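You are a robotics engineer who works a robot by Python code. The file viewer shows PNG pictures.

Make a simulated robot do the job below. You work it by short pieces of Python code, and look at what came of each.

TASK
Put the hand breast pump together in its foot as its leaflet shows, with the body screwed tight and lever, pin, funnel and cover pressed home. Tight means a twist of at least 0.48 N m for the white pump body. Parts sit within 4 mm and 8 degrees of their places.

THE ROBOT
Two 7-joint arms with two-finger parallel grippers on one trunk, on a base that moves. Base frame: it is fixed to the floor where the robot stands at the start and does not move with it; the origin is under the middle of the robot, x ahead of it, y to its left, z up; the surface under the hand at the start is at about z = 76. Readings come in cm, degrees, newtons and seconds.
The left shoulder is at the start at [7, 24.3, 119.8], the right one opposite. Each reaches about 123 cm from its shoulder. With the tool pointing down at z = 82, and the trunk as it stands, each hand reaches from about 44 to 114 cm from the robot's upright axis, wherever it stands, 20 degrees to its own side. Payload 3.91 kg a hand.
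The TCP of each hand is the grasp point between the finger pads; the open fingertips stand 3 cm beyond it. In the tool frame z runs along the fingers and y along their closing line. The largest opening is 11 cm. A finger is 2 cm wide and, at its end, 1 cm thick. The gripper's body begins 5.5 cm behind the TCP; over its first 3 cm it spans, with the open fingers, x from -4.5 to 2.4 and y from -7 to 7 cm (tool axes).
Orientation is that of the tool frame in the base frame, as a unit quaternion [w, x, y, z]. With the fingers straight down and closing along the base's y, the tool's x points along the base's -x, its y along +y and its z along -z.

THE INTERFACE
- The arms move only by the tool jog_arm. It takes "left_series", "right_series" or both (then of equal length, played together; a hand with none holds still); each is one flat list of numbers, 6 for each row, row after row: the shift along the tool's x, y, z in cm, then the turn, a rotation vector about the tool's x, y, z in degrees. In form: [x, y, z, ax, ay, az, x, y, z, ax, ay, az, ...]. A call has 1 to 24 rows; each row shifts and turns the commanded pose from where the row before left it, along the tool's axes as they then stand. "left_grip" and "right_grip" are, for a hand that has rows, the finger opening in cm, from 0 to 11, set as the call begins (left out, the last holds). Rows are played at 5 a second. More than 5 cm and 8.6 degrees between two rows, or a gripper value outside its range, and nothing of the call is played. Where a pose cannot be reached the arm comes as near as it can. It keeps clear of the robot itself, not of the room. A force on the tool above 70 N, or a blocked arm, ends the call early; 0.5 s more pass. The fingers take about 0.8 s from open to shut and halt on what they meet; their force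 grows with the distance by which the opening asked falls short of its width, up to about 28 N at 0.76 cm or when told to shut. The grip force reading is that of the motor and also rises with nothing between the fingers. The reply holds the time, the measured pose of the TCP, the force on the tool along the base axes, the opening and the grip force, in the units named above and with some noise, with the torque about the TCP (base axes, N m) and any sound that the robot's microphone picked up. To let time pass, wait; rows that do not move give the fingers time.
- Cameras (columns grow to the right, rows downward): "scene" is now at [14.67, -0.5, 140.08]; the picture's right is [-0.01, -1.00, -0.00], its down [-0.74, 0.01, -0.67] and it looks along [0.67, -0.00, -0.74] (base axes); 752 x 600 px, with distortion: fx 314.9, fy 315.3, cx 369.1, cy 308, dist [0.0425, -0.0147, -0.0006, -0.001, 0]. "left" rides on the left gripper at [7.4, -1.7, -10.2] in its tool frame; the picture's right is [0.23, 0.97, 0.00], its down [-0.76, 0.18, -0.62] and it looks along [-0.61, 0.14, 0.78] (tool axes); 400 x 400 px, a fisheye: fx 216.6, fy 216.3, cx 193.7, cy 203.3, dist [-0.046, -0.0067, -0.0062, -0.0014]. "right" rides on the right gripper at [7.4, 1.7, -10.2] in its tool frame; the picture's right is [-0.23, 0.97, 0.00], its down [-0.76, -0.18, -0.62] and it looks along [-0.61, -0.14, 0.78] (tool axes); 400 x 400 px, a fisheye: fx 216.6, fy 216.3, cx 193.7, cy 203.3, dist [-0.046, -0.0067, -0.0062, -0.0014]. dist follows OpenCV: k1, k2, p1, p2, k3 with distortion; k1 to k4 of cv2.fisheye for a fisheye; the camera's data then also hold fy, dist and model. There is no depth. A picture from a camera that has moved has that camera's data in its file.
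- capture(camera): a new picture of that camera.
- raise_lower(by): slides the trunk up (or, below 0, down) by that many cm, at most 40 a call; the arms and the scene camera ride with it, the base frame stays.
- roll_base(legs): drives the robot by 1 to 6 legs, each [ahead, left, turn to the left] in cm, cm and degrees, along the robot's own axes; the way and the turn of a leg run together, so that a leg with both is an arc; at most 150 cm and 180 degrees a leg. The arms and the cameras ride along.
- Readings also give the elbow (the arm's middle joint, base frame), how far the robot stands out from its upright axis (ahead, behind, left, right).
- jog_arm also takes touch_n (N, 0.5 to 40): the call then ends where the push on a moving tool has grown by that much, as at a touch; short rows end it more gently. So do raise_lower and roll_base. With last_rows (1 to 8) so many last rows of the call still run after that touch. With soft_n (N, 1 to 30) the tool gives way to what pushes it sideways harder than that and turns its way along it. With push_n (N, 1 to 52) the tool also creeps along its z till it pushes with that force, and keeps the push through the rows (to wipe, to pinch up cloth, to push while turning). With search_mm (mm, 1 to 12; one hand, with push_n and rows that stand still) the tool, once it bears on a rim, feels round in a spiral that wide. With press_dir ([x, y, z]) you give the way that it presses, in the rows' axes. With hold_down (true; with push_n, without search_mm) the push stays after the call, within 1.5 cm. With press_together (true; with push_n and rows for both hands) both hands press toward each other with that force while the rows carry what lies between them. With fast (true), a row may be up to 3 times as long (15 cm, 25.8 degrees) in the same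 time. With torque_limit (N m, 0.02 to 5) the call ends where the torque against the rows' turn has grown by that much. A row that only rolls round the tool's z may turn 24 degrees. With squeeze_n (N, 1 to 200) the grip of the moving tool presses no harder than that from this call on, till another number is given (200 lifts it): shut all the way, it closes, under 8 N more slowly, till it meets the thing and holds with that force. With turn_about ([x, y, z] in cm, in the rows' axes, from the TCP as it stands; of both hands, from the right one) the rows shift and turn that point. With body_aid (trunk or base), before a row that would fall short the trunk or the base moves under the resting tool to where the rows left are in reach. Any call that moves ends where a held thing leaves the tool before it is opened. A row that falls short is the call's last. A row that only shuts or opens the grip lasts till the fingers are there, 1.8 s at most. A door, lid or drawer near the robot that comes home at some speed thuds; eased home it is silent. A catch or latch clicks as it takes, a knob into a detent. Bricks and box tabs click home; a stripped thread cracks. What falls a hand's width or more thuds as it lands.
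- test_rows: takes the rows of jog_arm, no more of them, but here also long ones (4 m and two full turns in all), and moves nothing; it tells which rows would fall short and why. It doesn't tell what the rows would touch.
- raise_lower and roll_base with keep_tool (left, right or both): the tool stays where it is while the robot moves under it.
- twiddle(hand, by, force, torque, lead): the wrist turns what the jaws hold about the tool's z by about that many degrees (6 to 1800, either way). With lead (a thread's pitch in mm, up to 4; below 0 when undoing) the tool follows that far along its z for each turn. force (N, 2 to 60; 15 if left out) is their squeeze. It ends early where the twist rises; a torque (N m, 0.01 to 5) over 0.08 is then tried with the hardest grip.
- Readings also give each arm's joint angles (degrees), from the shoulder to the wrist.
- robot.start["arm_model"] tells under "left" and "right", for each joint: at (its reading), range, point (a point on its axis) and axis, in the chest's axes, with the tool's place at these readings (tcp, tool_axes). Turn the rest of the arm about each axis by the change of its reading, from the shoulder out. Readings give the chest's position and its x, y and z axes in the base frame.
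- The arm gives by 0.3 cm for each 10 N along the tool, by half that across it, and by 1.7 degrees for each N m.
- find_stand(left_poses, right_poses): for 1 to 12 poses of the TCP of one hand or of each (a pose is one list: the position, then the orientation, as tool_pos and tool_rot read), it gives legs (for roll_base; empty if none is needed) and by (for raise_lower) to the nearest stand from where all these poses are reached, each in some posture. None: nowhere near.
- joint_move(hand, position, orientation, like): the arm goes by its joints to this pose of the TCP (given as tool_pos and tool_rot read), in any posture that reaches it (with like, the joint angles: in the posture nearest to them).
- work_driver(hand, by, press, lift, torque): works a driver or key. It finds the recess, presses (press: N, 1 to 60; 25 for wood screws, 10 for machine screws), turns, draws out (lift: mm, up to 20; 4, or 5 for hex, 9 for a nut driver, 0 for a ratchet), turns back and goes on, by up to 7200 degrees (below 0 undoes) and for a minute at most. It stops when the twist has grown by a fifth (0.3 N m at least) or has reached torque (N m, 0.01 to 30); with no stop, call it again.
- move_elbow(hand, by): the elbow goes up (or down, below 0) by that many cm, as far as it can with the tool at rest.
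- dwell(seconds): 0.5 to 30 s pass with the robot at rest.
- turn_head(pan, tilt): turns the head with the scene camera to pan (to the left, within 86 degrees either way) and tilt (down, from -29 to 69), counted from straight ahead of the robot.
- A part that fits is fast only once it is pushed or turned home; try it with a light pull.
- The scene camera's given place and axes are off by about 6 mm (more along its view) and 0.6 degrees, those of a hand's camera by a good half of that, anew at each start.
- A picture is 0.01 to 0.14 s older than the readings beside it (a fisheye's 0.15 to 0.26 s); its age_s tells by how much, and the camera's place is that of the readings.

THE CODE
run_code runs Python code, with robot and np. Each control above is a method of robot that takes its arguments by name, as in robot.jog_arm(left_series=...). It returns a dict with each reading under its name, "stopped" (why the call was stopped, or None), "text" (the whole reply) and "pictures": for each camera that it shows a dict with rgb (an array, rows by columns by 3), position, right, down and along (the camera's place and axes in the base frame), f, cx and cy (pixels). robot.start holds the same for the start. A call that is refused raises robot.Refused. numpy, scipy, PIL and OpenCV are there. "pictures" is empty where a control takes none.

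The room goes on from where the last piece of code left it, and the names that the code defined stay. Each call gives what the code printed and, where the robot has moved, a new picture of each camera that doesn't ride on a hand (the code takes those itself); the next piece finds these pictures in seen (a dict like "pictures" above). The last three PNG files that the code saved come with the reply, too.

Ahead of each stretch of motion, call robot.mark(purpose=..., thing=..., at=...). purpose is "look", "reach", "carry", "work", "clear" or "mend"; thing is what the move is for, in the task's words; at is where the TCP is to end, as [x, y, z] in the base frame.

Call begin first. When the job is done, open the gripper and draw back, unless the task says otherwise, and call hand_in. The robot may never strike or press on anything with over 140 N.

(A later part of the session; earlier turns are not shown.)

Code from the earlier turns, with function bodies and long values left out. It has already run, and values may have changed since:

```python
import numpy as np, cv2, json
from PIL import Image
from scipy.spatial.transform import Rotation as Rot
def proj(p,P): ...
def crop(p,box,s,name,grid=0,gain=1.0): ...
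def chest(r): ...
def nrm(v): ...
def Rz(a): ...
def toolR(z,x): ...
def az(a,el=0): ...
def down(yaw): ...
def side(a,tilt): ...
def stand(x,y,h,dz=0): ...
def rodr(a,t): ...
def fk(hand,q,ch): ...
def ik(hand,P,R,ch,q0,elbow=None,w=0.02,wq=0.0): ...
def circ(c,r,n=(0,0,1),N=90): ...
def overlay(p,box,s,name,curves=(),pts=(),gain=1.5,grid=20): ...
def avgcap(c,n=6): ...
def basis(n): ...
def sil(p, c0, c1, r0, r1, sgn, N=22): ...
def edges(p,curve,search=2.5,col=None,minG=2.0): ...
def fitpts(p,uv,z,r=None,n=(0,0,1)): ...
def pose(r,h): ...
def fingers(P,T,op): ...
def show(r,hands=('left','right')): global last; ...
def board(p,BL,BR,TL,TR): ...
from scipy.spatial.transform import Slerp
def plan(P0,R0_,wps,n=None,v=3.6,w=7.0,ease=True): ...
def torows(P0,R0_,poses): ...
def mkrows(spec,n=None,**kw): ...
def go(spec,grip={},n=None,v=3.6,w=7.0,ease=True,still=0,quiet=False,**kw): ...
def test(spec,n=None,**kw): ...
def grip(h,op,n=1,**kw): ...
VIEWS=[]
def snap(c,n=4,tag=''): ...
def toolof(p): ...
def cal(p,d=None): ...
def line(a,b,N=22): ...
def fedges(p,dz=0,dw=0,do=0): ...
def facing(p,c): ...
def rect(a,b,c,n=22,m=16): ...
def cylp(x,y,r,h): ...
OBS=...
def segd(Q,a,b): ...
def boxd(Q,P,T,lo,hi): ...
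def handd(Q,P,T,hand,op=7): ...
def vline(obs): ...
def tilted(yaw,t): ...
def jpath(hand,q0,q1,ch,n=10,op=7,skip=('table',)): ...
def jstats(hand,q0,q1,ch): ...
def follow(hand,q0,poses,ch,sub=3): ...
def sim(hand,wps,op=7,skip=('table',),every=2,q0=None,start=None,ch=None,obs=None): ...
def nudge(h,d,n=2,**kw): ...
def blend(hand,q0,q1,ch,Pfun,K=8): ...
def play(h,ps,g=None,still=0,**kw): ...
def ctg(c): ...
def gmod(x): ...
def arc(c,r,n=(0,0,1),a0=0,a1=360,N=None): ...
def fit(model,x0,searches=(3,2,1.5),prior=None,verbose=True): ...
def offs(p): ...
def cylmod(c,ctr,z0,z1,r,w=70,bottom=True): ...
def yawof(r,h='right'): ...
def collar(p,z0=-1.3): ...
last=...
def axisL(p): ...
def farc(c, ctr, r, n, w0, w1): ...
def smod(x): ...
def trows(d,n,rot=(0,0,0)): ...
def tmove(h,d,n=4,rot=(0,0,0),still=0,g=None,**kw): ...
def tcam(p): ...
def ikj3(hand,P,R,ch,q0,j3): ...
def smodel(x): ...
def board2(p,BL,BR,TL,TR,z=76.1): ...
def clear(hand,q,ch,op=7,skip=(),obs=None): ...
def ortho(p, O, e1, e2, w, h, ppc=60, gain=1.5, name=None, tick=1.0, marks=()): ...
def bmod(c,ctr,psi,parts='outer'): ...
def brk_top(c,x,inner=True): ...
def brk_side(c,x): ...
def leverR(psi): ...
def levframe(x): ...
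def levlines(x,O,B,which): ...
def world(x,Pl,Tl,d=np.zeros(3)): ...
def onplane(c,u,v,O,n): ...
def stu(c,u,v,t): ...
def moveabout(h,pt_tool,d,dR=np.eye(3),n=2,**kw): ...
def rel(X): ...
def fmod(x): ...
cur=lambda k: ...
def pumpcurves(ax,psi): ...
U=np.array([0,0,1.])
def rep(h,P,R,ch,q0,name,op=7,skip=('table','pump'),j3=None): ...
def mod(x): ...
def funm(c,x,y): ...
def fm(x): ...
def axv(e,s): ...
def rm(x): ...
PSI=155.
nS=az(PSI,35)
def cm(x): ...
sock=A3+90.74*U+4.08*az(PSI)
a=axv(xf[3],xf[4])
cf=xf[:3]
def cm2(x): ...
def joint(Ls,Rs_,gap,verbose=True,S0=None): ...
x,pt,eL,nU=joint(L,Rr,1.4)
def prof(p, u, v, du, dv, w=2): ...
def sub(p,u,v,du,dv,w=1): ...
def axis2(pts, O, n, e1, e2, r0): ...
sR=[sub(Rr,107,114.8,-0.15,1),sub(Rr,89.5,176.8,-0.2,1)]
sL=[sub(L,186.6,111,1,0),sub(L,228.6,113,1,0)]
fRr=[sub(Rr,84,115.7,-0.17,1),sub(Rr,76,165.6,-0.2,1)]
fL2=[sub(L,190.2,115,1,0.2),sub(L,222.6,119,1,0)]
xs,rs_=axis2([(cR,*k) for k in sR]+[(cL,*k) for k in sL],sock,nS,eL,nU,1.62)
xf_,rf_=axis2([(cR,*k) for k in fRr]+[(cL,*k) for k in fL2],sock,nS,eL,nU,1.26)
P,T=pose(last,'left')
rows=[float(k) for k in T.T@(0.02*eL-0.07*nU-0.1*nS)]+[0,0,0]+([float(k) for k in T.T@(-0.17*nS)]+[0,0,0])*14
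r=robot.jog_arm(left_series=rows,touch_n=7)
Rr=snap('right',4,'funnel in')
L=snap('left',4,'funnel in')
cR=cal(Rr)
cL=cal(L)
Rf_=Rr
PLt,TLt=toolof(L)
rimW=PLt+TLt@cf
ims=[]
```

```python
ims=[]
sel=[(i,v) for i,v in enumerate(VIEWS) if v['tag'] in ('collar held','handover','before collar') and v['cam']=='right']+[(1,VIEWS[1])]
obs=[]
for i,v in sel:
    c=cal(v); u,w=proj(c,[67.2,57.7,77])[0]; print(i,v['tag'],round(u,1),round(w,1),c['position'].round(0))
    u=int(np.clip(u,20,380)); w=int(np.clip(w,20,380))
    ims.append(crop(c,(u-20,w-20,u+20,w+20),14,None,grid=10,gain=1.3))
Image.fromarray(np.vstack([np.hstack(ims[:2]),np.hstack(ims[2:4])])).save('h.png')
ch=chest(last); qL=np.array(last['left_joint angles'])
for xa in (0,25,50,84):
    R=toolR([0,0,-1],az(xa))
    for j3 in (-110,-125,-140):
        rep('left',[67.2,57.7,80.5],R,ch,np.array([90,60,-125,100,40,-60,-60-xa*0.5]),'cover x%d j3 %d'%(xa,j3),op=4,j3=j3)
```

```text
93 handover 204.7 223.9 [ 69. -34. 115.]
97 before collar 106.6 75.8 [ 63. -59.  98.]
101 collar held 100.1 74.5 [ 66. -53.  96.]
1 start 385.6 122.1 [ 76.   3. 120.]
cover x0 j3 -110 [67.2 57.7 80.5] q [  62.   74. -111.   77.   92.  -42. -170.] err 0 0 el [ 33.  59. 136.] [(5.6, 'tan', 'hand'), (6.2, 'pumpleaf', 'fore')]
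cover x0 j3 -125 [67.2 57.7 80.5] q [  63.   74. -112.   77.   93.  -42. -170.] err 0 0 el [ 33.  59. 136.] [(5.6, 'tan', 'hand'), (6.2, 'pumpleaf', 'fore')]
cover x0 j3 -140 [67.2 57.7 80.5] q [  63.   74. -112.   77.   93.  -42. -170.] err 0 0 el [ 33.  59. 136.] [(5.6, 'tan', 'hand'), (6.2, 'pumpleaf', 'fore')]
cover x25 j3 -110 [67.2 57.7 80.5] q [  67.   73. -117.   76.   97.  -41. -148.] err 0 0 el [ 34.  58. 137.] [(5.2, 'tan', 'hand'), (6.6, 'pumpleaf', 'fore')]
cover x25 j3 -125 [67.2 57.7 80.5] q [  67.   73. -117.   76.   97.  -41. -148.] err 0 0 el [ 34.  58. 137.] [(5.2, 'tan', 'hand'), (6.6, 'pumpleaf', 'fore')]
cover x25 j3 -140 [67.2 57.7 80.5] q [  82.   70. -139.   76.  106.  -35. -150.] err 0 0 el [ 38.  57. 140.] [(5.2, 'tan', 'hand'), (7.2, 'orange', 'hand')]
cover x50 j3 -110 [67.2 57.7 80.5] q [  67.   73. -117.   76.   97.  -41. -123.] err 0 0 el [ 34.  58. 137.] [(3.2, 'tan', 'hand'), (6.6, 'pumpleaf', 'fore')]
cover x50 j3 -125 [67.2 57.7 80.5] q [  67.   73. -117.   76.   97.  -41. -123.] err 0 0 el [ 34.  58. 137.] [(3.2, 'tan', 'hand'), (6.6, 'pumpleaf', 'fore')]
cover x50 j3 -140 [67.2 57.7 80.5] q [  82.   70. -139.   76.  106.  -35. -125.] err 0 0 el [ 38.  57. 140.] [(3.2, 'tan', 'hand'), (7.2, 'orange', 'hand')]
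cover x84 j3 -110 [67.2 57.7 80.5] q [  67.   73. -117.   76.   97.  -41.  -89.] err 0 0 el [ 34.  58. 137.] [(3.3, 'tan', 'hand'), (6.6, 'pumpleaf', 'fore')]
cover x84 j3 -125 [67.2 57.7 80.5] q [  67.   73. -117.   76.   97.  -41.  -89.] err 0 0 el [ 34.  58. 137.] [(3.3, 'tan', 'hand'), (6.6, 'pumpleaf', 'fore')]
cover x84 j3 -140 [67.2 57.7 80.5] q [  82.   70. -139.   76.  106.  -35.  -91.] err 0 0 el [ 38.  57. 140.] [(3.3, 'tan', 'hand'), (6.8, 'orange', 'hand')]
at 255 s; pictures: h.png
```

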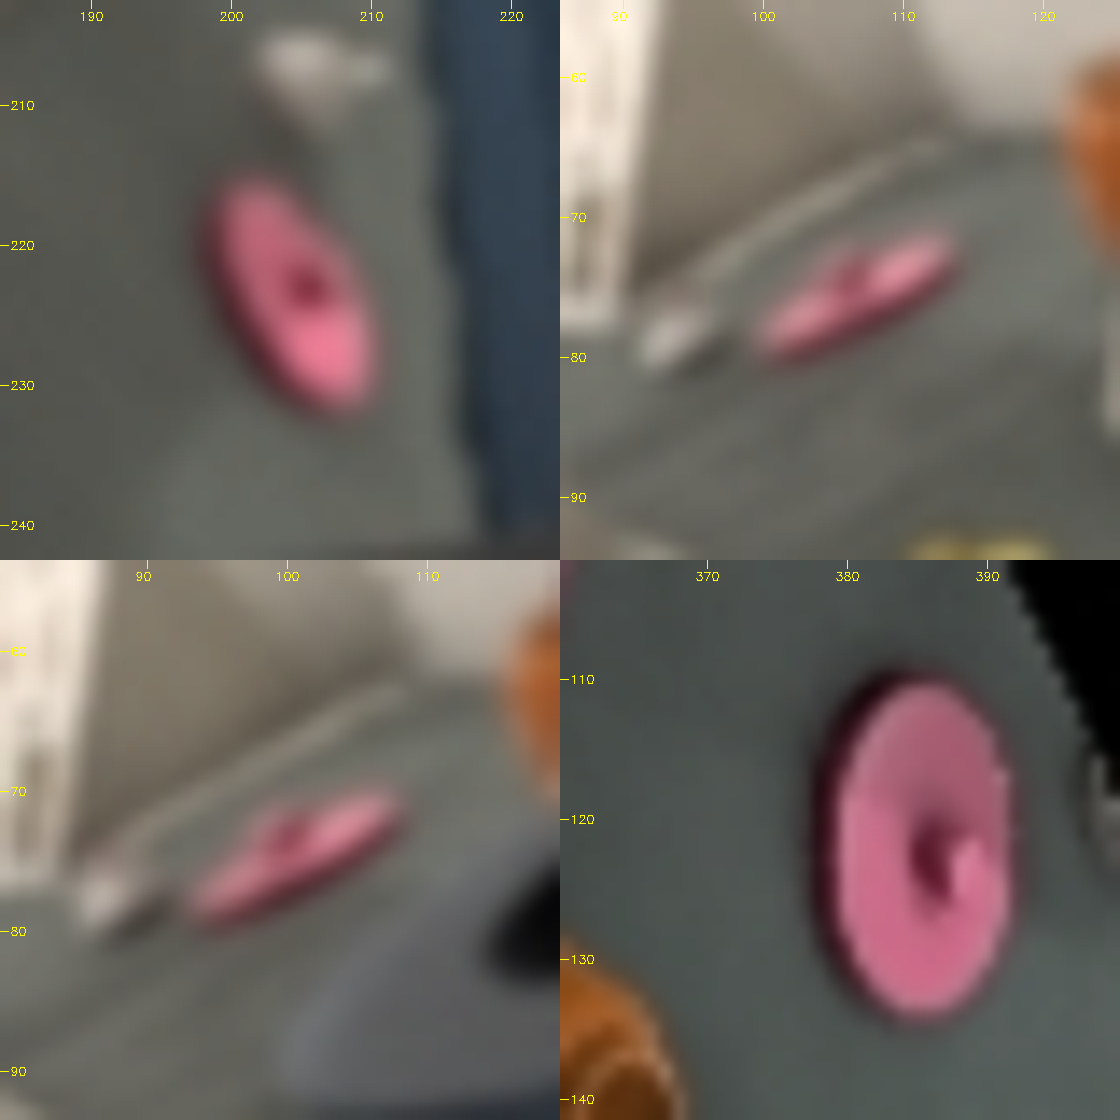

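```python
P,T=pose(last,'left'); Rc=toolR([0,0,-1],az(65)); Rm=Slerp([0,1],Rot.from_matrix([T,Rc]))
C0=np.array([67.2,57.7,0])
wps=[(P-4.5*T[:,2],T),(np.array([60,-25,106.]),Rm(0.2).as_matrix()),(np.array([67,5,109.]),Rm(0.5).as_matrix()),(np.array([69.5,35,104.]),Rm(0.85).as_matrix()),(np.array([67.8,54,95.]),Rc),(C0+88*U,Rc)]
q=sim('left',wps,op=8.6,every=2)
ps=[(P,T)]*2+plan(P,T,wps,v=4.5,w=7.6); print(len(ps))
rows=torows(P,T,ps); print(np.linalg.norm(np.array(rows).reshape(-1,2,3),axis=2).max(0))
ps2=ps[1::2]+([ps[-1]] if len(ps)%2 else [])
print(robot.test_rows(left_series=torows(P,T,ps2))['text'])
```

```text
0 [ 59. -41.  96.] [  77.    7. -115.  104.   44.  -69.  -85.] err 0.0 el [ 65.   7. 132.] [(4.5, 'pump', 'hand'), (15.2, 'spider', 'hand')]
   2 [ 59. -38. 101.] [  80.   10. -112.  111.   47.  -73.  -81.] err 0.0 el [ 65.  10. 135.] [(8.4, 'pump', 'hand'), (18.7, 'spider', 'hand')]
   4 [ 59. -31. 104.] [  82.   17. -110.  117.   49.  -76.  -77.] err 0.0 el [ 65.  17. 137.] [(11.4, 'pump', 'hand'), (20.7, 'spider', 'hand')]
   6 [ 60. -24. 106.] [  83.   26. -110.  123.   51.  -76.  -74.] err 0.0 el [ 64.  25. 138.] [(16.7, 'pump', 'hand'), (21.3, 'backwall', 'upper')]
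   8 [ 62. -17. 107.] [  84.   33. -110.  126.   53.  -75.  -73.] err 0.0 el [ 61.  31. 140.] [(21.9, 'greenjar', 'hand'), (22.0, 'bluejar', 'hand')]
   10 [ 63. -10. 108.] [  85.   42. -110.  127.   55.  -74.  -74.] err 0.0 el [ 58.  38. 141.] [(22.0, 'greenjar', 'hand'), (22.7, 'bluejar', 'hand')]
   12 [ 65.  -4. 109.] [  86.   49. -110.  127.   58.  -72.  -76.] err 0.0 el [ 54.  44. 142.] [(20.2, 'pumpleaf', 'hand'), (22.1, 'ventleaf', 'hand')]
   14 [ 67.   3. 109.] [  87.   57. -110.  126.   61.  -70.  -78.] err 0.0 el [ 49.  49. 143.] [(14.6, 'pumpleaf', 'hand'), (19.8, 'ventleaf', 'hand')]
   16 [ 68.  10. 109.] [  87.   64. -110.  125.   64.  -69.  -80.] err 0.0 el [ 44.  53. 143.] [(9.8, 'pumpleaf', 'hand'), (17.7, 'ventleaf', 'hand')]
   18 [ 68.  17. 108.] [  87.   69. -110.  122.   67.  -68.  -82.] err 0.0 el [ 39.  56. 143.] [(8.0, 'pumpleaf', 'hand'), (15.4, 'ventleaf', 'hand')]
   20 [ 69.  24. 107.] [  87.   74. -111.  118.   70.  -66.  -85.] err 0.0 el [ 35.  58. 144.] [(8.9, 'pumpleaf', 'hand'), (12.9, 'ventleaf', 'hand')]
   22 [ 69.  31. 105.] [  86.   78. -111.  114.   74.  -65.  -87.] err 0.0 el [ 32.  60. 143.] [(9.5, 'pumpleaf', 'hand'), (12.4, 'ventleaf', 'hand')]
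   24 [ 69.  38. 103.] [  85.   81. -112.  108.   77.  -63.  -90.] err 0.0 el [ 29.  61. 143.] [(9.1, 'pumpleaf', 'hand'), (13.3, 'backwall', 'hand')]
   26 [ 69.  45. 101.] [  84.   83. -113.  102.   81.  -61.  -94.] err 0.0 el [ 27.  61. 143.] [(8.5, 'pumpleaf', 'hand'), (12.4, 'backwall', 'hand')]
   28 [68. 51. 97.] [  82.   84. -114.   95.   85.  -58.  -98.] err 0.0 el [ 27.  62. 143.] [(8.1, 'pumpleaf', 'hand'), (10.4, 'orange', 'hand')]
   30 [68. 56. 93.] [  78.   82. -116.   89.   89.  -53. -102.] err 0.0 el [ 28.  61. 142.] [(6.7, 'tan', 'hand'), (8.1, 'pumpleaf', 'hand')]
   32 [67. 58. 88.] [  75.   79. -117.   83.   92.  -48. -105.] err 0.0 el [ 30.  60. 141.] [(4.0, 'tan', 'hand'), (8.2, 'pumpleaf', 'hand')]
29
[4.9735406 4.7363243]
every row is in reach
at 255 s; pictures: scene
```

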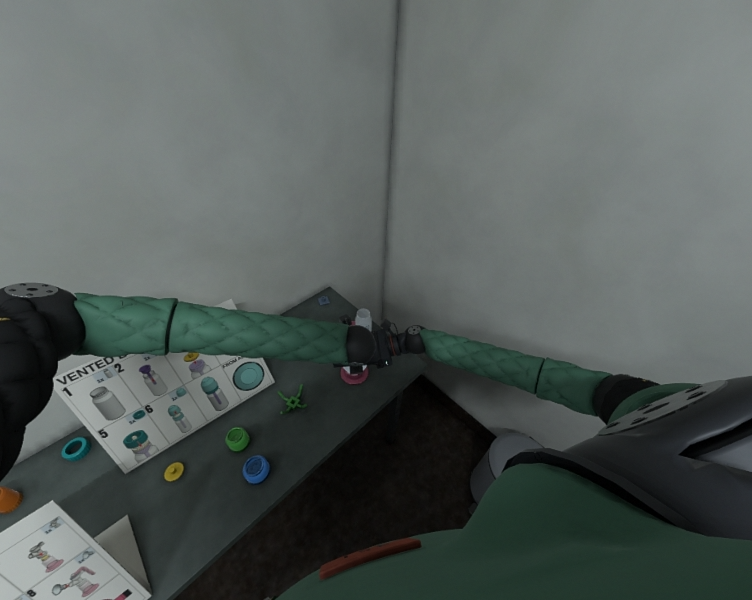

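```python
P,T=pose(last,'left')
robot.mark(purpose='clear',thing='funnel',at=[float(k) for k in P-5.5*T[:,2]])
r=play('left',[(P,T)]*2+plan(P,T,[(P-5.5*T[:,2],T)],n=3),g=8.6)
Lc=snap('left',3,'funnel released'); Rr=snap('right',3,'funnel released')
ok=np.abs(Rr['rgb'][110:175,40:100].astype(float)-Rf_['rgb'][110:175,40:100]).mean(); print('picture change at the neck',ok)
if ok<25:
    P,T=pose(last,'left'); ps=plan(P,T,wps[1:],n=24,v=4.6,w=8); rows=torows(P,T,ps); m=np.linalg.norm(np.array(rows).reshape(-1,2,3),axis=2).max(0); print(m)
    if m[0]>4.98:
        ps=plan(P,T,wps[1:-1]+[(C0+90.5*U,Rc)],n=24,v=4.6,w=8); rows=torows(P,T,ps); print(np.linalg.norm(np.array(rows).reshape(-1,2,3),axis=2).max(0))
    robot.mark(purpose='reach',thing='cover',at=[67.2,57.7,80.2])
    r=play('left',ps,g=3.6)
    r=robot.dwell(seconds=0.5); show(r)
    L=snap('left',4,'over cover'); cL=cal(L); print(offs(L).round(2))
    Image.fromarray(np.hstack([crop(L,(0,0,400,400),2,None,gain=1.3,grid=50),overlay(cL,(145,70,245,170),8,None,[arc(C0+77*U,3.9),arc(C0+78.5*U,0.75)],gain=1.3,grid=10)])).save('h.png')
Image.fromarray(np.hstack([crop(Lc,(100,30,300,230),4,None,gain=1.5,grid=50),crop(Rr,(0,30,200,230),4,None,gain=1.3,grid=50)])).save('t.png')
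```

```text
t 256.9 stopped: None
left [58.16, -39.79, 99.35] [0.043, 0.954, -0.211, 0.21] F [0.1, -0.9, 0.0] M [0.01, 0.01, 0.0] op 8.59 gf 0.0 q [79.7, 8.0, -113.4, 110.2, 44.3, -72.5, -83.1] el [64.95, 8.46, 134.64]
  > left joints allow a turn about the tool's z of: [120.0, -270.0]
picture change at the neck 1.3642735042735044
[4.98621417 5.30949654]
[4.75913188 5.20594382]
t 262.1 stopped: None
left [67.43, 57.78, 90.43] [0.004, 0.845, 0.535, 0.0] F [-0.1, -0.8, 0.6] M [0.02, 0.02, -0.03] op 3.6 gf 0.2 q [76.1, 81.6, -115.7, 86.3, 90.7, -49.9, -104.7] el [28.25, 61.41, 141.51]
  > left joints allow a turn about the tool's z of: [60.0, -270.0]
t 262.6 stopped: None
left [67.42, 57.93, 90.17] [0.004, 0.845, 0.535, 0.0] F [-0.2, -0.2, 0.5] M [-0.01, -0.01, -0.01] op 3.6 gf 0.1 q [76.1, 81.6, -115.7, 86.1, 90.8, -49.8, -104.7] el [28.2, 61.49, 141.57]
right [67.17, -44.82, 86.2] [-0.327, 0.668, 0.43, 0.511] F [0.1, -0.8, -1.4] M [-0.03, 0.02, 0.0] op 4.61 gf 27.9 q [13.1, 47.3, -41.8, 90.9, 132.8, -40.4, 80.3] el [14.9, -77.64, 108.89]
  > left_mean force: [0.2, 0.17, 0.07]
  > right_mean force: [0.09, -0.22, -0.39]
[-0.04 -0.1   0.1 ]
at 263 s; pictures: scene, h.png, t.png
```

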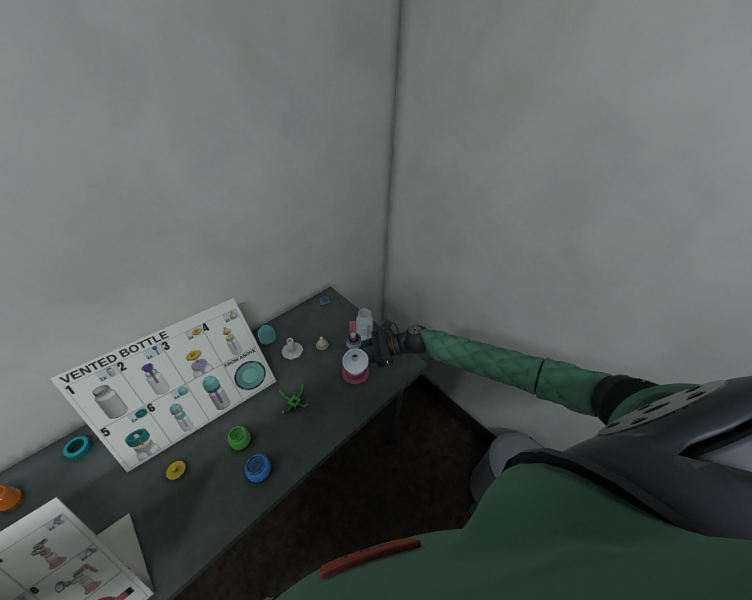

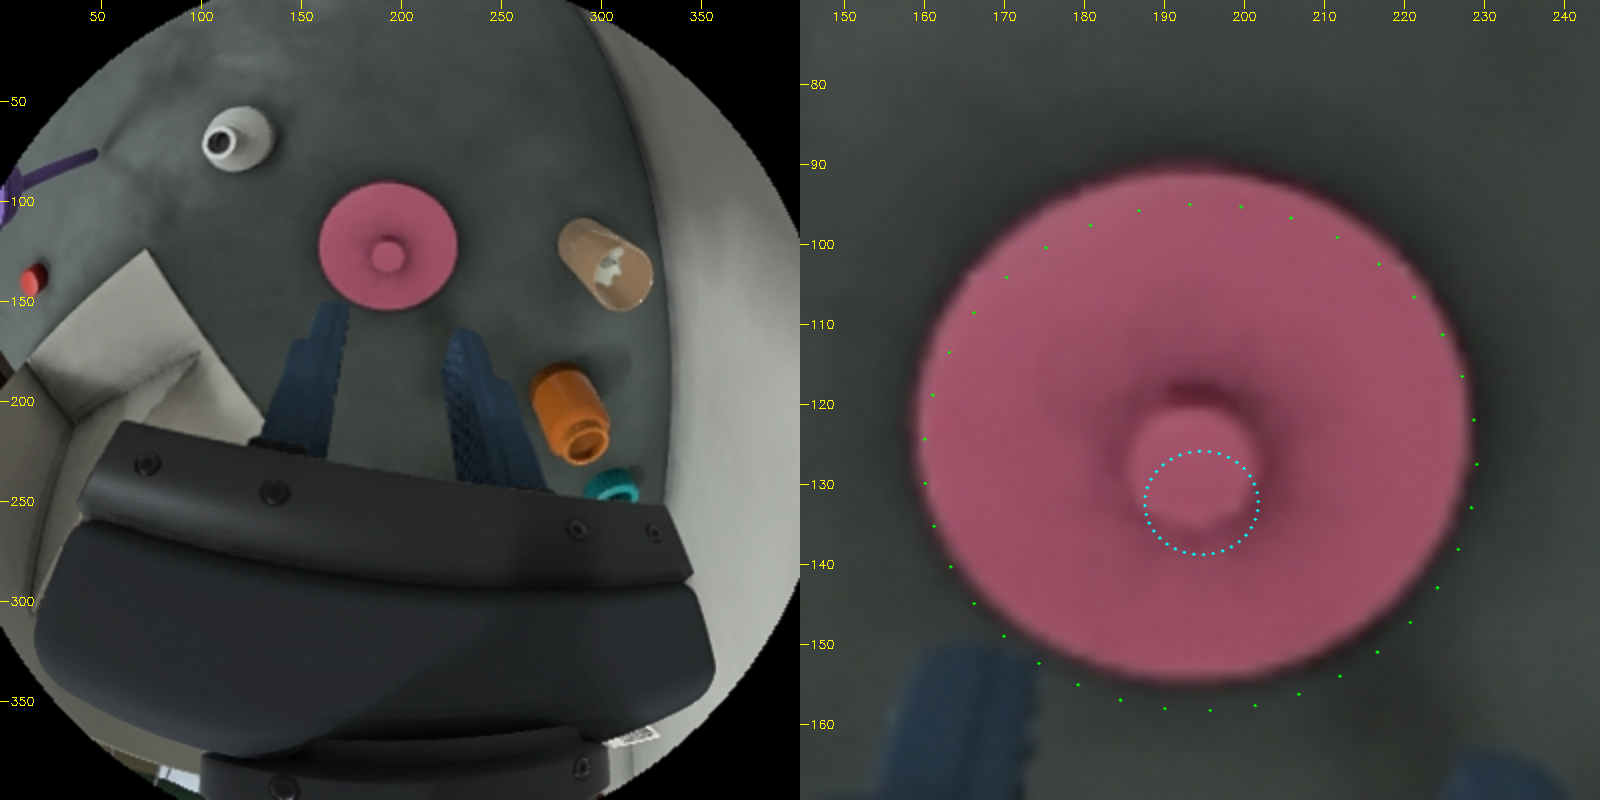

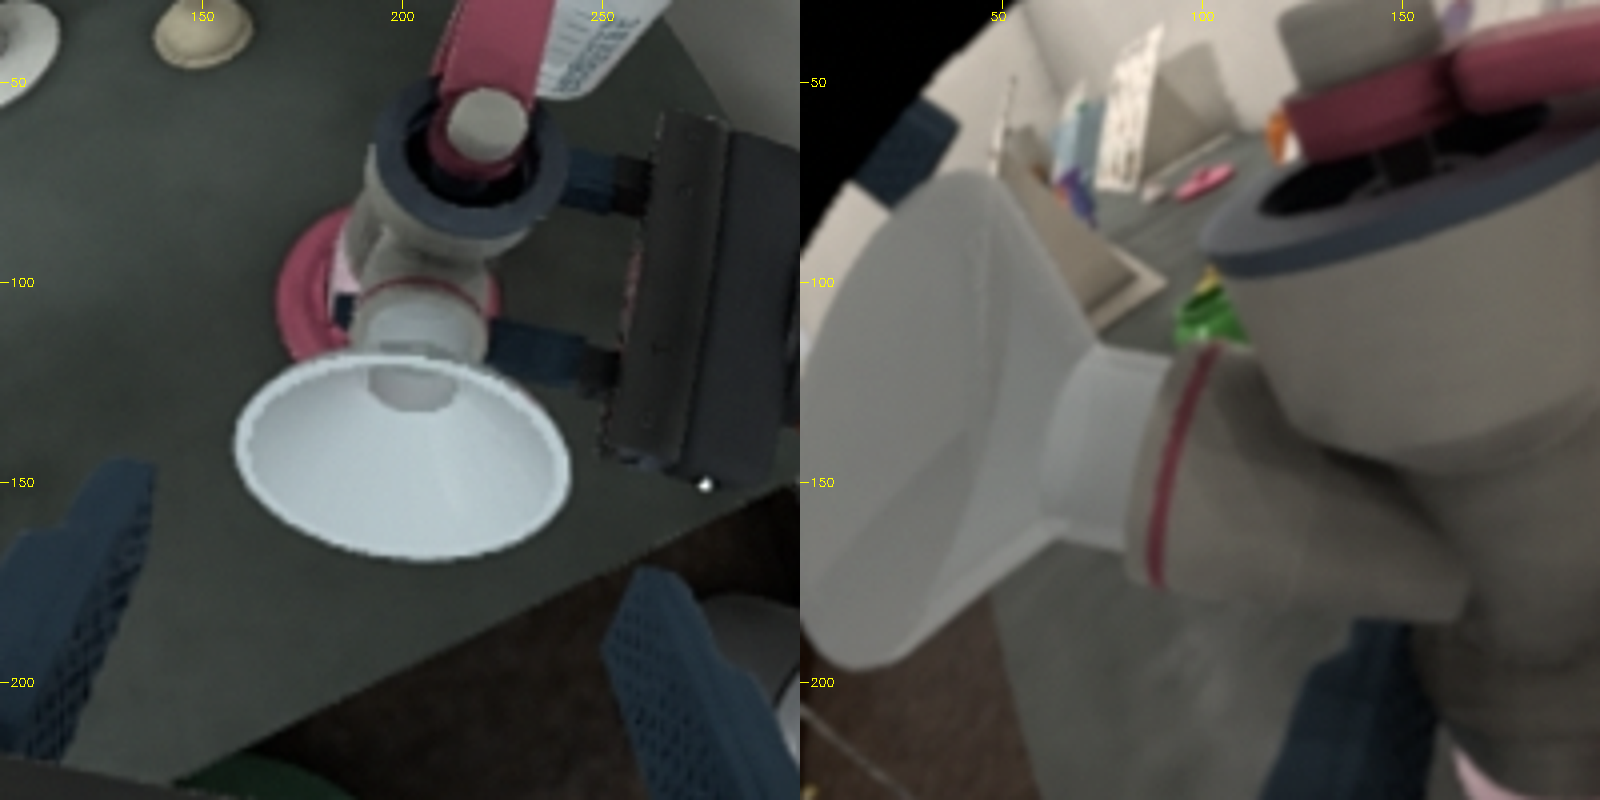

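```python
Lo=L; c1=cal(VIEWS[1]); c54=cal(VIEWS[54])
def cov(x):
    o=np.array([x[0],x[1],0.]); r_,zt,rk,zk=x[2:6]; o1=o+[x[6],x[7],0]
    return [(cL,farc(cL,o+zt*U,r_,U,0,360)),(cL,farc(cL,o+76.0*U,r_,U,-35,35)),(cL,farc(cL,o+zk*U,rk,U,0,360)),(cL,farc(cL,o+zt*U,rk,U,-35,35)),
            (c1,farc(c1,o1+zt*U,r_,U,0,360)),(c1,farc(c1,o1+76*U,r_,U,-50,50)),(c1,farc(c1,o1+zk*U,rk,U,-60,60))]
x=fit(cov,[67.35,58.15,3.95,76.9,0.83,78.3,0,-0.3],searches=(1.5,1.2,1.0))
m=cov(x)
Image.fromarray(np.hstack([overlay(cL,(150,80,240,170),10,None,[k[1] for k in m[:4]],gain=1.5,grid=10),overlay(c1,(370,100,400,145),20,None,[k[1] for k in m[4:]],gain=1.5,grid=10)])).save('h.png')
xc=x.copy()
```

```text
fit [67.13 57.9   4.02 76.02  0.88 77.5  -0.19  1.28] rms 0.17 n [72, 22, 72, 22, 72, 22, 24]
at 263 s; pictures: h.png
```

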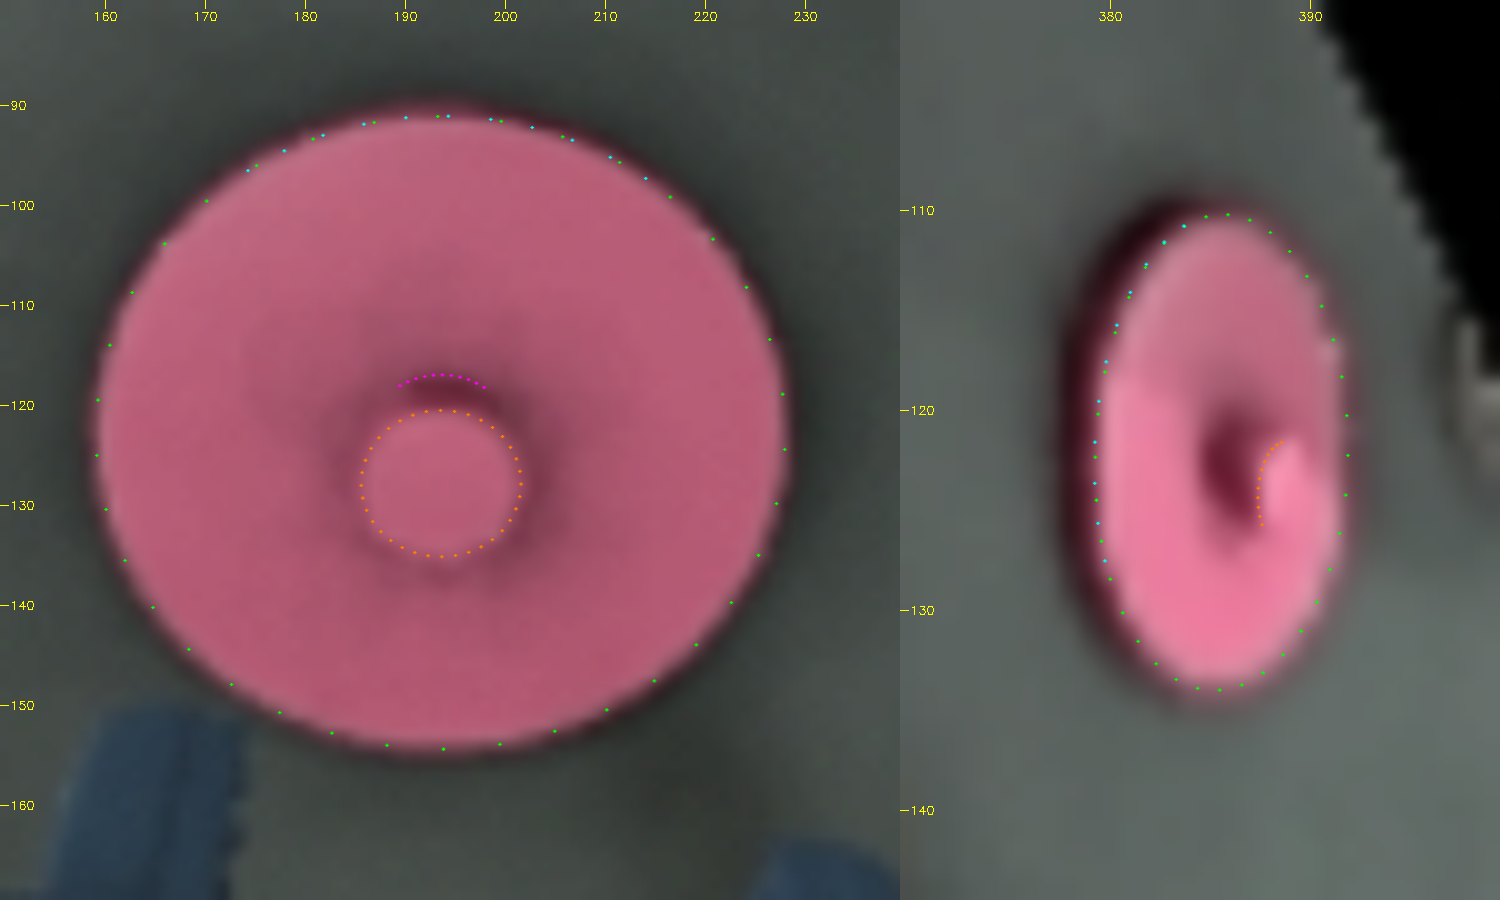

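```python
def cov2(x,cs):
    o=np.array([x[0],x[1],0.]); r_,zt,rk,zk=x[2:6]; m=[]
    for c in cs: m+=[(c,farc(c,o+zt*U,r_,U,-100,100)),(c,farc(c,o+zk*U,rk,U,-50,50))]
    m+=[(cs[0],farc(cs[0],o+zt*U,r_,U,100,260)),(cs[0],farc(cs[0],o+zk*U,rk,U,50,310))]
    return m
x=fit(lambda x:cov2(x,[cL]),[67.25,58.05,3.9,76.8,0.85,78.25],searches=(1.5,1.2),prior=lambda x:[(x[3]-76.8)*50])
P,T=pose(last,'left'); Pg=np.array([x[0],x[1],82.3])+offs(L)
r=go({'left':[(Pg,T)]},n=4,still=4)
L=snap('left',4,'at cover'); cL2=cal(L); print(offs(L).round(2))
x=fit(lambda x:cov2(x,[cL,cL2]),x,searches=(2.5,1.5,1.2))
overlay(cL2,(135,90,255,210),8,'h.png',[arc(np.array([x[0],x[1],x[3]]),x[2]),arc(np.array([x[0],x[1],x[5]]),x[4]),arc(np.array([x[0],x[1],76]),x[2]),arc(np.array([x[0],x[1],x[3]]),x[4])],gain=1.5,grid=10)
```

```text
fit [67.18 58.14  3.89 76.8   0.85 78.23] rms 0.18 n [40, 22, 32, 52]
t 264.8 stopped: None
left [67.05, 58.02, 82.6] [0.004, 0.845, 0.535, 0.001] F [0.1, -0.1, 0.1] M [-0.02, -0.01, 0.03] op 3.6 gf 0.1 q [68.7, 75.8, -116.6, 79.5, 94.1, -41.9, -106.3] el [32.31, 59.85, 138.89]
  > left_mean force: [-0.18, -0.09, -0.2]
  > right_mean force: [-0.02, 0.03, -0.76]
  > left joints allow a turn about the tool's z of: [60.0, -280.0]
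[-0.14  0.24  0.12]
fit [67.09 57.72  4.12 75.46  0.9  76.97] rms 0.26 n [40, 22, 9, 16, 32, 52]
at 265 s; pictures: scene, h.png
```

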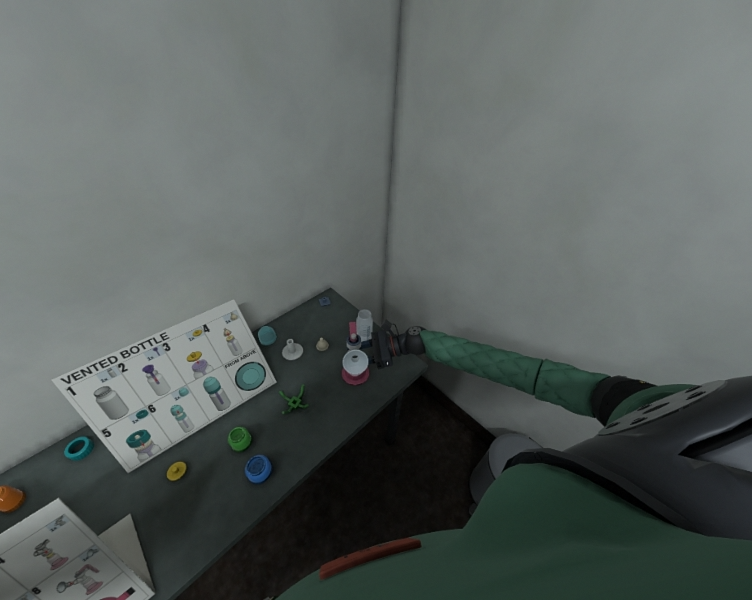

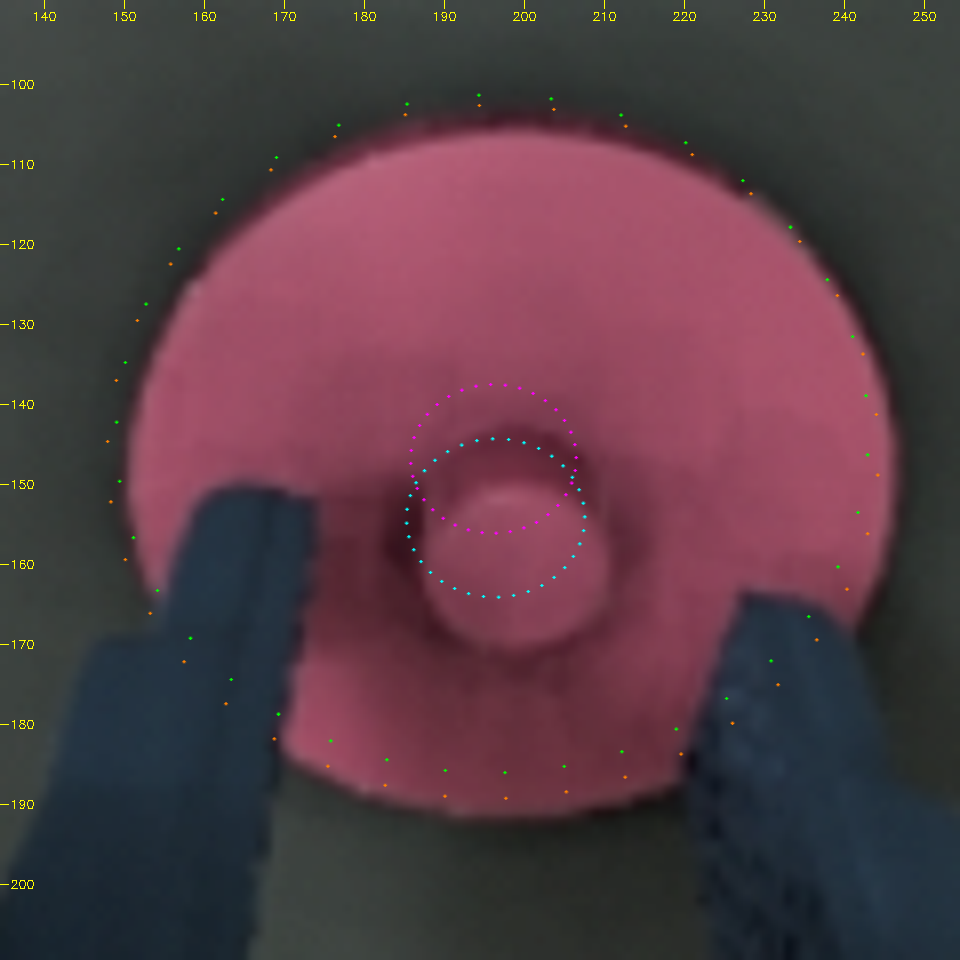

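```python
tL=tcam(L); Z=np.array([0,0,1.])
k0=onplane(tL,199,160,[0,0,4.3],Z); print(k0.round(2))
def cov3(x):
    o=np.array(x[:3]); return [(tL,farc(tL,o,3.89,Z,-85,85)),(tL,farc(tL,o,3.89,Z,155,205)),(tL,farc(tL,o-x[3]*Z,x[4],Z,0,360))]
x=fit(cov3,[k0[0],k0[1],5.75,1.43,0.85],searches=(2.5,1.5,1.2))
overlay(tL,(135,90,255,210),8,'h.png',[arc(x[:3],3.89),arc(x[:3]-x[3]*Z,x[4]),arc(x[:3]+0.8*Z,3.89),arc(x[:3],x[4])],gain=1.5,grid=10)
```

```text
[0.06 0.06 4.3 ]
fit [0.1  0.05 5.58 1.46 0.86] rms 0.27 n [34, 22, 70]
at 265 s; pictures: h.png
```

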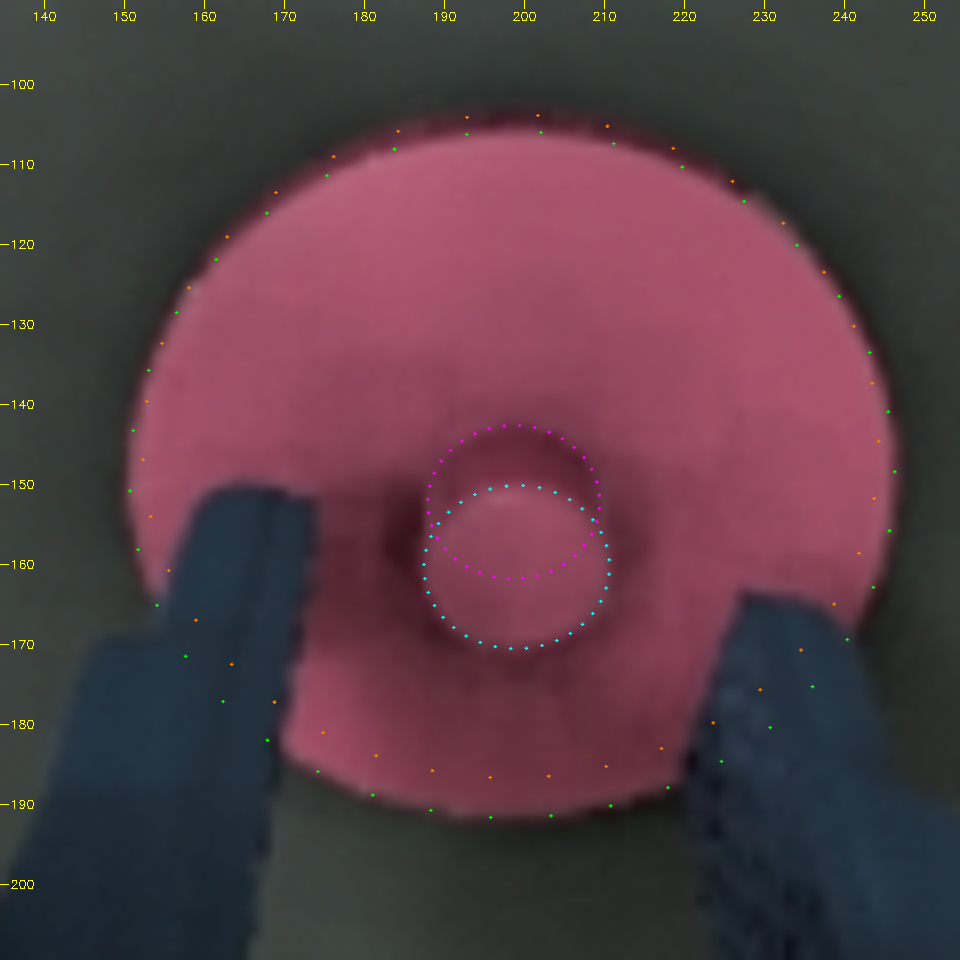

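```python
r=tmove('left',[0.1,0.05,2.4],n=3,touch_n=4)
r=grip('left',0,n=5,squeeze_n=200)
L=snap('left',4,'cover gripped'); tL=tcam(L)
def cov4(x):
    o=np.array(x[:3]); return [(tL,farc(tL,o,3.89,Z,-75,75)),(tL,farc(tL,o,3.89,Z,172,188)),(tL,farc(tL,o-1.46*Z,0.86,Z,-50,50)),(tL,farc(tL,o-1.46*Z,0.86,Z,140,220))]
x=fit(cov4,[0,0,3.18],searches=(3,1.5,1.2)); covT=x[:3].copy()
overlay(tL,(130,100,270,230),7,'h.png',[arc(x[:3],3.89),arc(x[:3]-1.46*Z,0.86),arc(x[:3]+0.8*Z,3.89)],gain=1.5,grid=10)
```

```text
t 266.6 stopped: stopped in row 3 (left hand): the force on the tool changed by as much as was asked; the commanded pose now lies on the row's line, as far along as the tool got
left [67.15, 57.91, 80.25] [0.003, 0.845, 0.535, 0.0] F [-0.4, 0.2, 1.2] M [0.02, 0.07, 0.04] op 3.6 gf 0.1 q [66.2, 73.9, -116.2, 77.0, 95.5, -40.1, -107.3] el [33.37, 58.86, 137.51]
  > left joints allow a turn about the tool's z of: [60.0, -280.0]
  > stopped in row 3 (left hand): the force on the tool changed by as much as was asked; the commanded pose now lies on the row's line, as far along as the tool got
t 268.2 stopped: None
left [67.12, 57.96, 80.26] [0.003, 0.845, 0.535, -0.002] F [0.5, -0.4, 0.6] M [0.05, 0.06, 0.04] op 1.63 gf 28.1 q [66.2, 73.9, -116.2, 76.9, 95.7, -40.3, -107.4] el [33.37, 58.86, 137.51]
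  > left_mean force: [-0.16, 0.18, 0.99]
  > right_mean force: [0.12, 0.13, -1.13]
  > left joints allow a turn about the tool's z of: [60.0, -280.0]
fit [ 0.18 -0.    3.28] rms 0.38 n [30, 22, 20, 22]
at 268 s; pictures: scene, h.png
```

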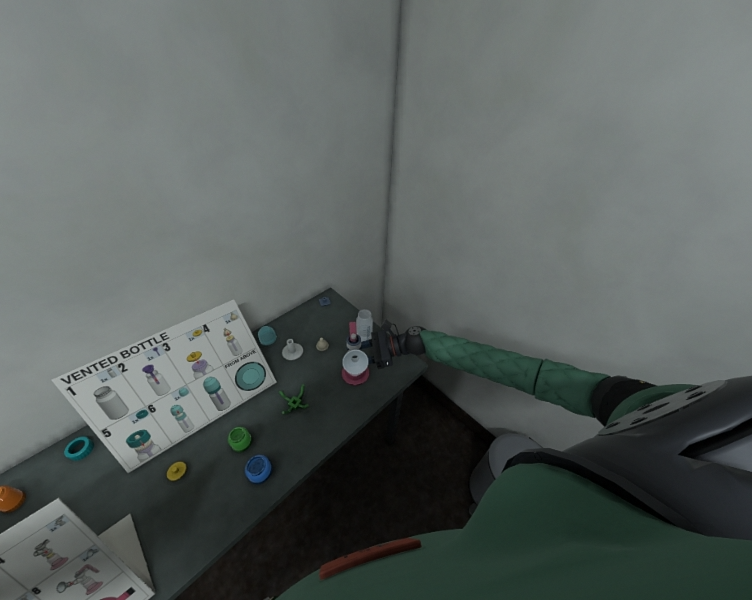

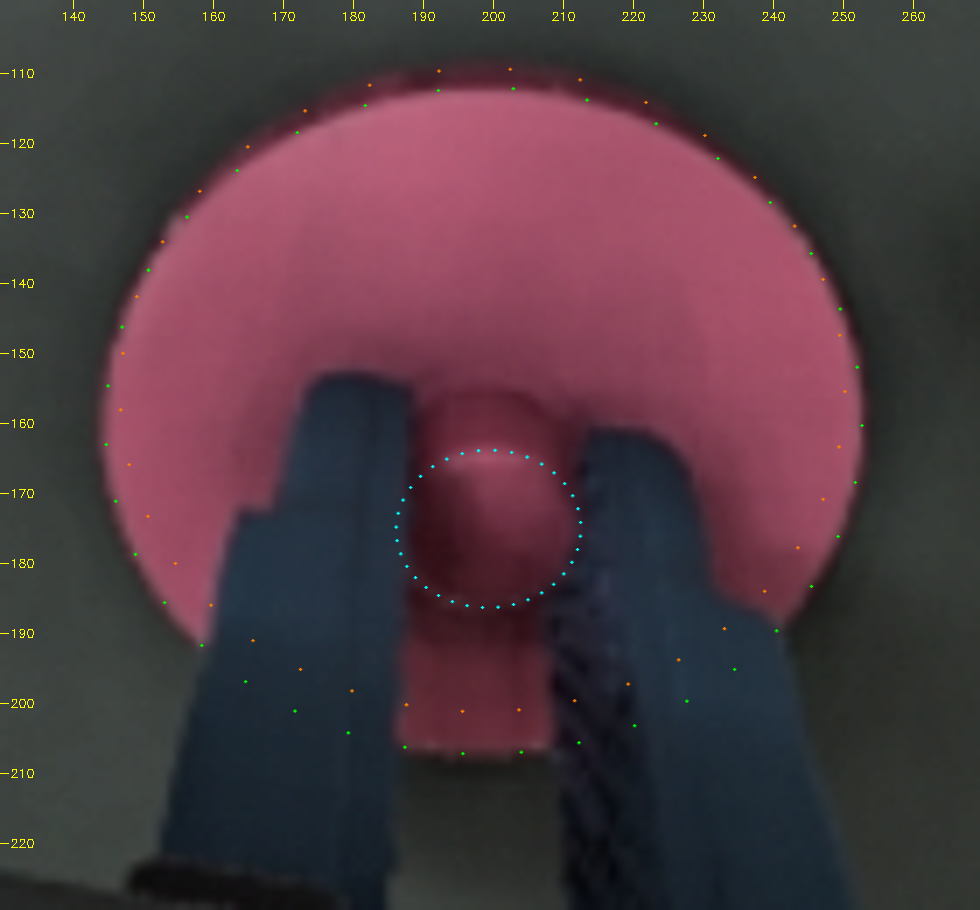

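```python
P,T=pose(last,'left'); Rp=side(PSI-180,35); Rm=Slerp([0,1],Rot.from_matrix([T,Rp]))
rim0=rimW+np.array([0,0.15,0]); Pp=rim0+8.0*nS-0.25*Rp[:,0]
up1=[(P+[0,-0.3,5],T),(P+[0.8,-4,15],T)]
wps=[(np.array([69,38,104.]),Rm(0.12).as_matrix()),(np.array([66,6,109.]),Rm(0.45).as_matrix()),(np.array([57,-24,105.]),Rm(0.85).as_matrix()),(Pp,Rp)]
q=sim('left',up1+wps,op=1.7,every=3)
ps=plan(P,T,up1+wps,v=4.5,w=7.6); print(len(ps))
rows=torows(P,T,ps); print(np.linalg.norm(np.array(rows).reshape(-1,2,3),axis=2).max(0))
Q=np.vstack(list(v for k,v in OBS.items() if k not in('table',))+[arc(rim0,3.6,nS)])
print([round(float(np.linalg.norm(arc(p+4*R[:,2],3.9,R[:,2])[::4,None]-Q[None],axis=2).min()),1) for p,R in ps])
ps2=ps[1::2]+([ps[-1]] if len(ps)%2 else [])
print(robot.test_rows(left_series=torows(P,T,ps2))['text'])
```

```text
0 [67. 58. 82.] [  67.   74. -116.   78.   95.  -42. -107.] err 0.0 el [ 33.  60. 138.] [(4.1, 'tan', 'hand'), (7.0, 'orange', 'hand')]
   3 [68. 56. 92.] [  76.   81. -114.   88.   89.  -52. -101.] err 0.0 el [ 28.  62. 142.] [(8.2, 'pumpleaf', 'hand'), (8.3, 'tan', 'hand')]
   6 [68. 49. 99.] [  81.   84. -111.   99.   82.  -59.  -95.] err 0.0 el [ 26.  63. 143.] [(8.1, 'pumpleaf', 'hand'), (11.9, 'backwall', 'hand')]
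   9 [ 69.  39. 104.] [  83.   82. -109.  110.   74.  -62.  -86.] err 0.0 el [ 28.  62. 143.] [(8.8, 'pumpleaf', 'hand'), (14.2, 'backwall', 'hand')]
   12 [ 69.  29. 106.] [  84.   79. -109.  119.   64.  -63.  -79.] err 0.0 el [ 31.  61. 143.] [(8.7, 'pumpleaf', 'hand'), (15.6, 'ventleaf', 'hand')]
   15 [ 68.  19. 108.] [  84.   72. -109.  126.   54.  -66.  -72.] err 0.0 el [ 37.  58. 143.] [(8.8, 'pumpleaf', 'hand'), (16.8, 'ventleaf', 'hand')]
   18 [ 66.   8. 109.] [  83.   63. -109.  131.   44.  -71.  -66.] err 0.0 el [ 44.  54. 141.] [(12.1, 'pumpleaf', 'hand'), (19.7, 'ventleaf', 'hand')]
   21 [ 64.  -2. 109.] [  81.   52. -110.  133.   33.  -76.  -62.] err 0.0 el [ 52.  47. 139.] [(18.4, 'pumpleaf', 'hand'), (22.8, 'greenjar', 'hand')]
   24 [ 61. -12. 107.] [  78.   40. -112.  133.   23.  -83.  -61.] err 0.0 el [ 58.  38. 136.] [(21.9, 'greenjar', 'hand'), (22.2, 'bluejar', 'hand')]
   27 [ 58. -21. 106.] [  76.   27. -115.  130.   14.  -87.  -63.] err 0.0 el [ 62.  27. 133.] [(21.5, 'pump', 'hand'), (22.3, 'spider', 'hand')]
   30 [ 56. -31. 102.] [  74.   16. -118.  123.    9.  -87.  -67.] err 0.0 el [ 64.  17. 130.] [(14.0, 'pump', 'hand'), (20.1, 'spider', 'hand')]
   33 [ 55. -38.  98.] [  72.    7. -121.  114.    4.  -85.  -69.] err 0.0 el [ 63.   9. 128.] [(9.3, 'pump', 'hand'), (19.3, 'spider', 'hand')]
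27
[4.81508449 5.7138269 ]
[6.0, 6.0, 6.1, 8.3, 10.7, 12.1, 12.8, 11.9, 11.1, 10.2, 9.2, 8.3, 8.3, 9.8, 12.4, 15.6, 19.0, 20.5, 20.1, 19.8, 19.5, 15.8, 12.4, 9.5, 7.1, 4.9, 4.0]
every row is in reach
at 268 s; pictures: scene
```

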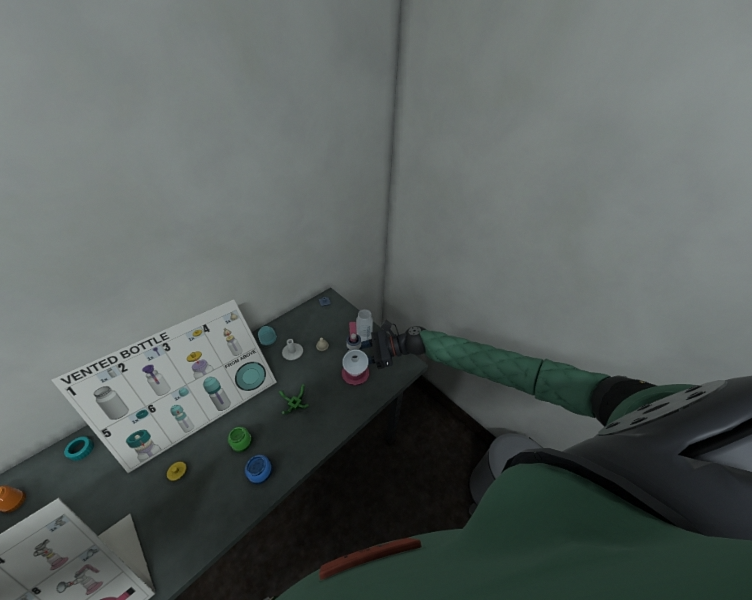

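```python
robot.mark(purpose='carry',thing='cover',at=[float(k) for k in rim0+3.5*nS])
ps=plan(P,T,up1+wps,n=28,v=4.5,w=7.6); rows=torows(P,T,ps)+[0.]*24
r=robot.jog_arm(left_series=rows[:6*8]); 
if not r['stopped']: r=robot.jog_arm(left_series=rows[6*8:])
show(r)
L=snap('left',6,'cover 4cm'); Rr=snap('right',6,'cover 4cm'); cL=cal(L); cR=cal(Rr); print(offs(L).round(2),offs(Rr).round(2))
Image.fromarray(np.hstack([overlay(cL,(110,40,290,220),5,None,[arc(rim0,3.57,nS)],gain=1.5,grid=10),overlay(cR,(0,50,130,230),5,None,[arc(rim0,3.57,nS)],gain=1.3,grid=10)])).save('h.png')
```

```text
t 275.9 stopped: None
left [55.12, -38.28, 97.32] [0.098, 0.867, -0.19, 0.451] F [0.2, -0.8, -0.9] M [0.0, 0.02, 0.01] op 1.63 gf 27.9 q [69.2, 9.7, -117.7, 115.2, 1.7, -85.9, -72.2] el [62.35, 10.26, 125.03]
right [67.13, -45.07, 86.28] [-0.327, 0.668, 0.428, 0.513] F [-0.2, -0.2, 0.4] M [0.05, -0.04, -0.03] op 4.61 gf 27.4 q [13.1, 47.3, -41.9, 91.2, 132.6, -40.0, 80.4] el [14.65, -77.79, 108.97]
  > left_mean force: [0.12, -0.04, -0.31]
  > right_mean force: [0.27, 0.31, 0.67]
  > left joints allow a turn about the tool's z of: [140.0, -250.0]
[-0.13  0.02  0.13] [-0.11 -0.06  0.09]
at 276 s; pictures: scene, h.png
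```

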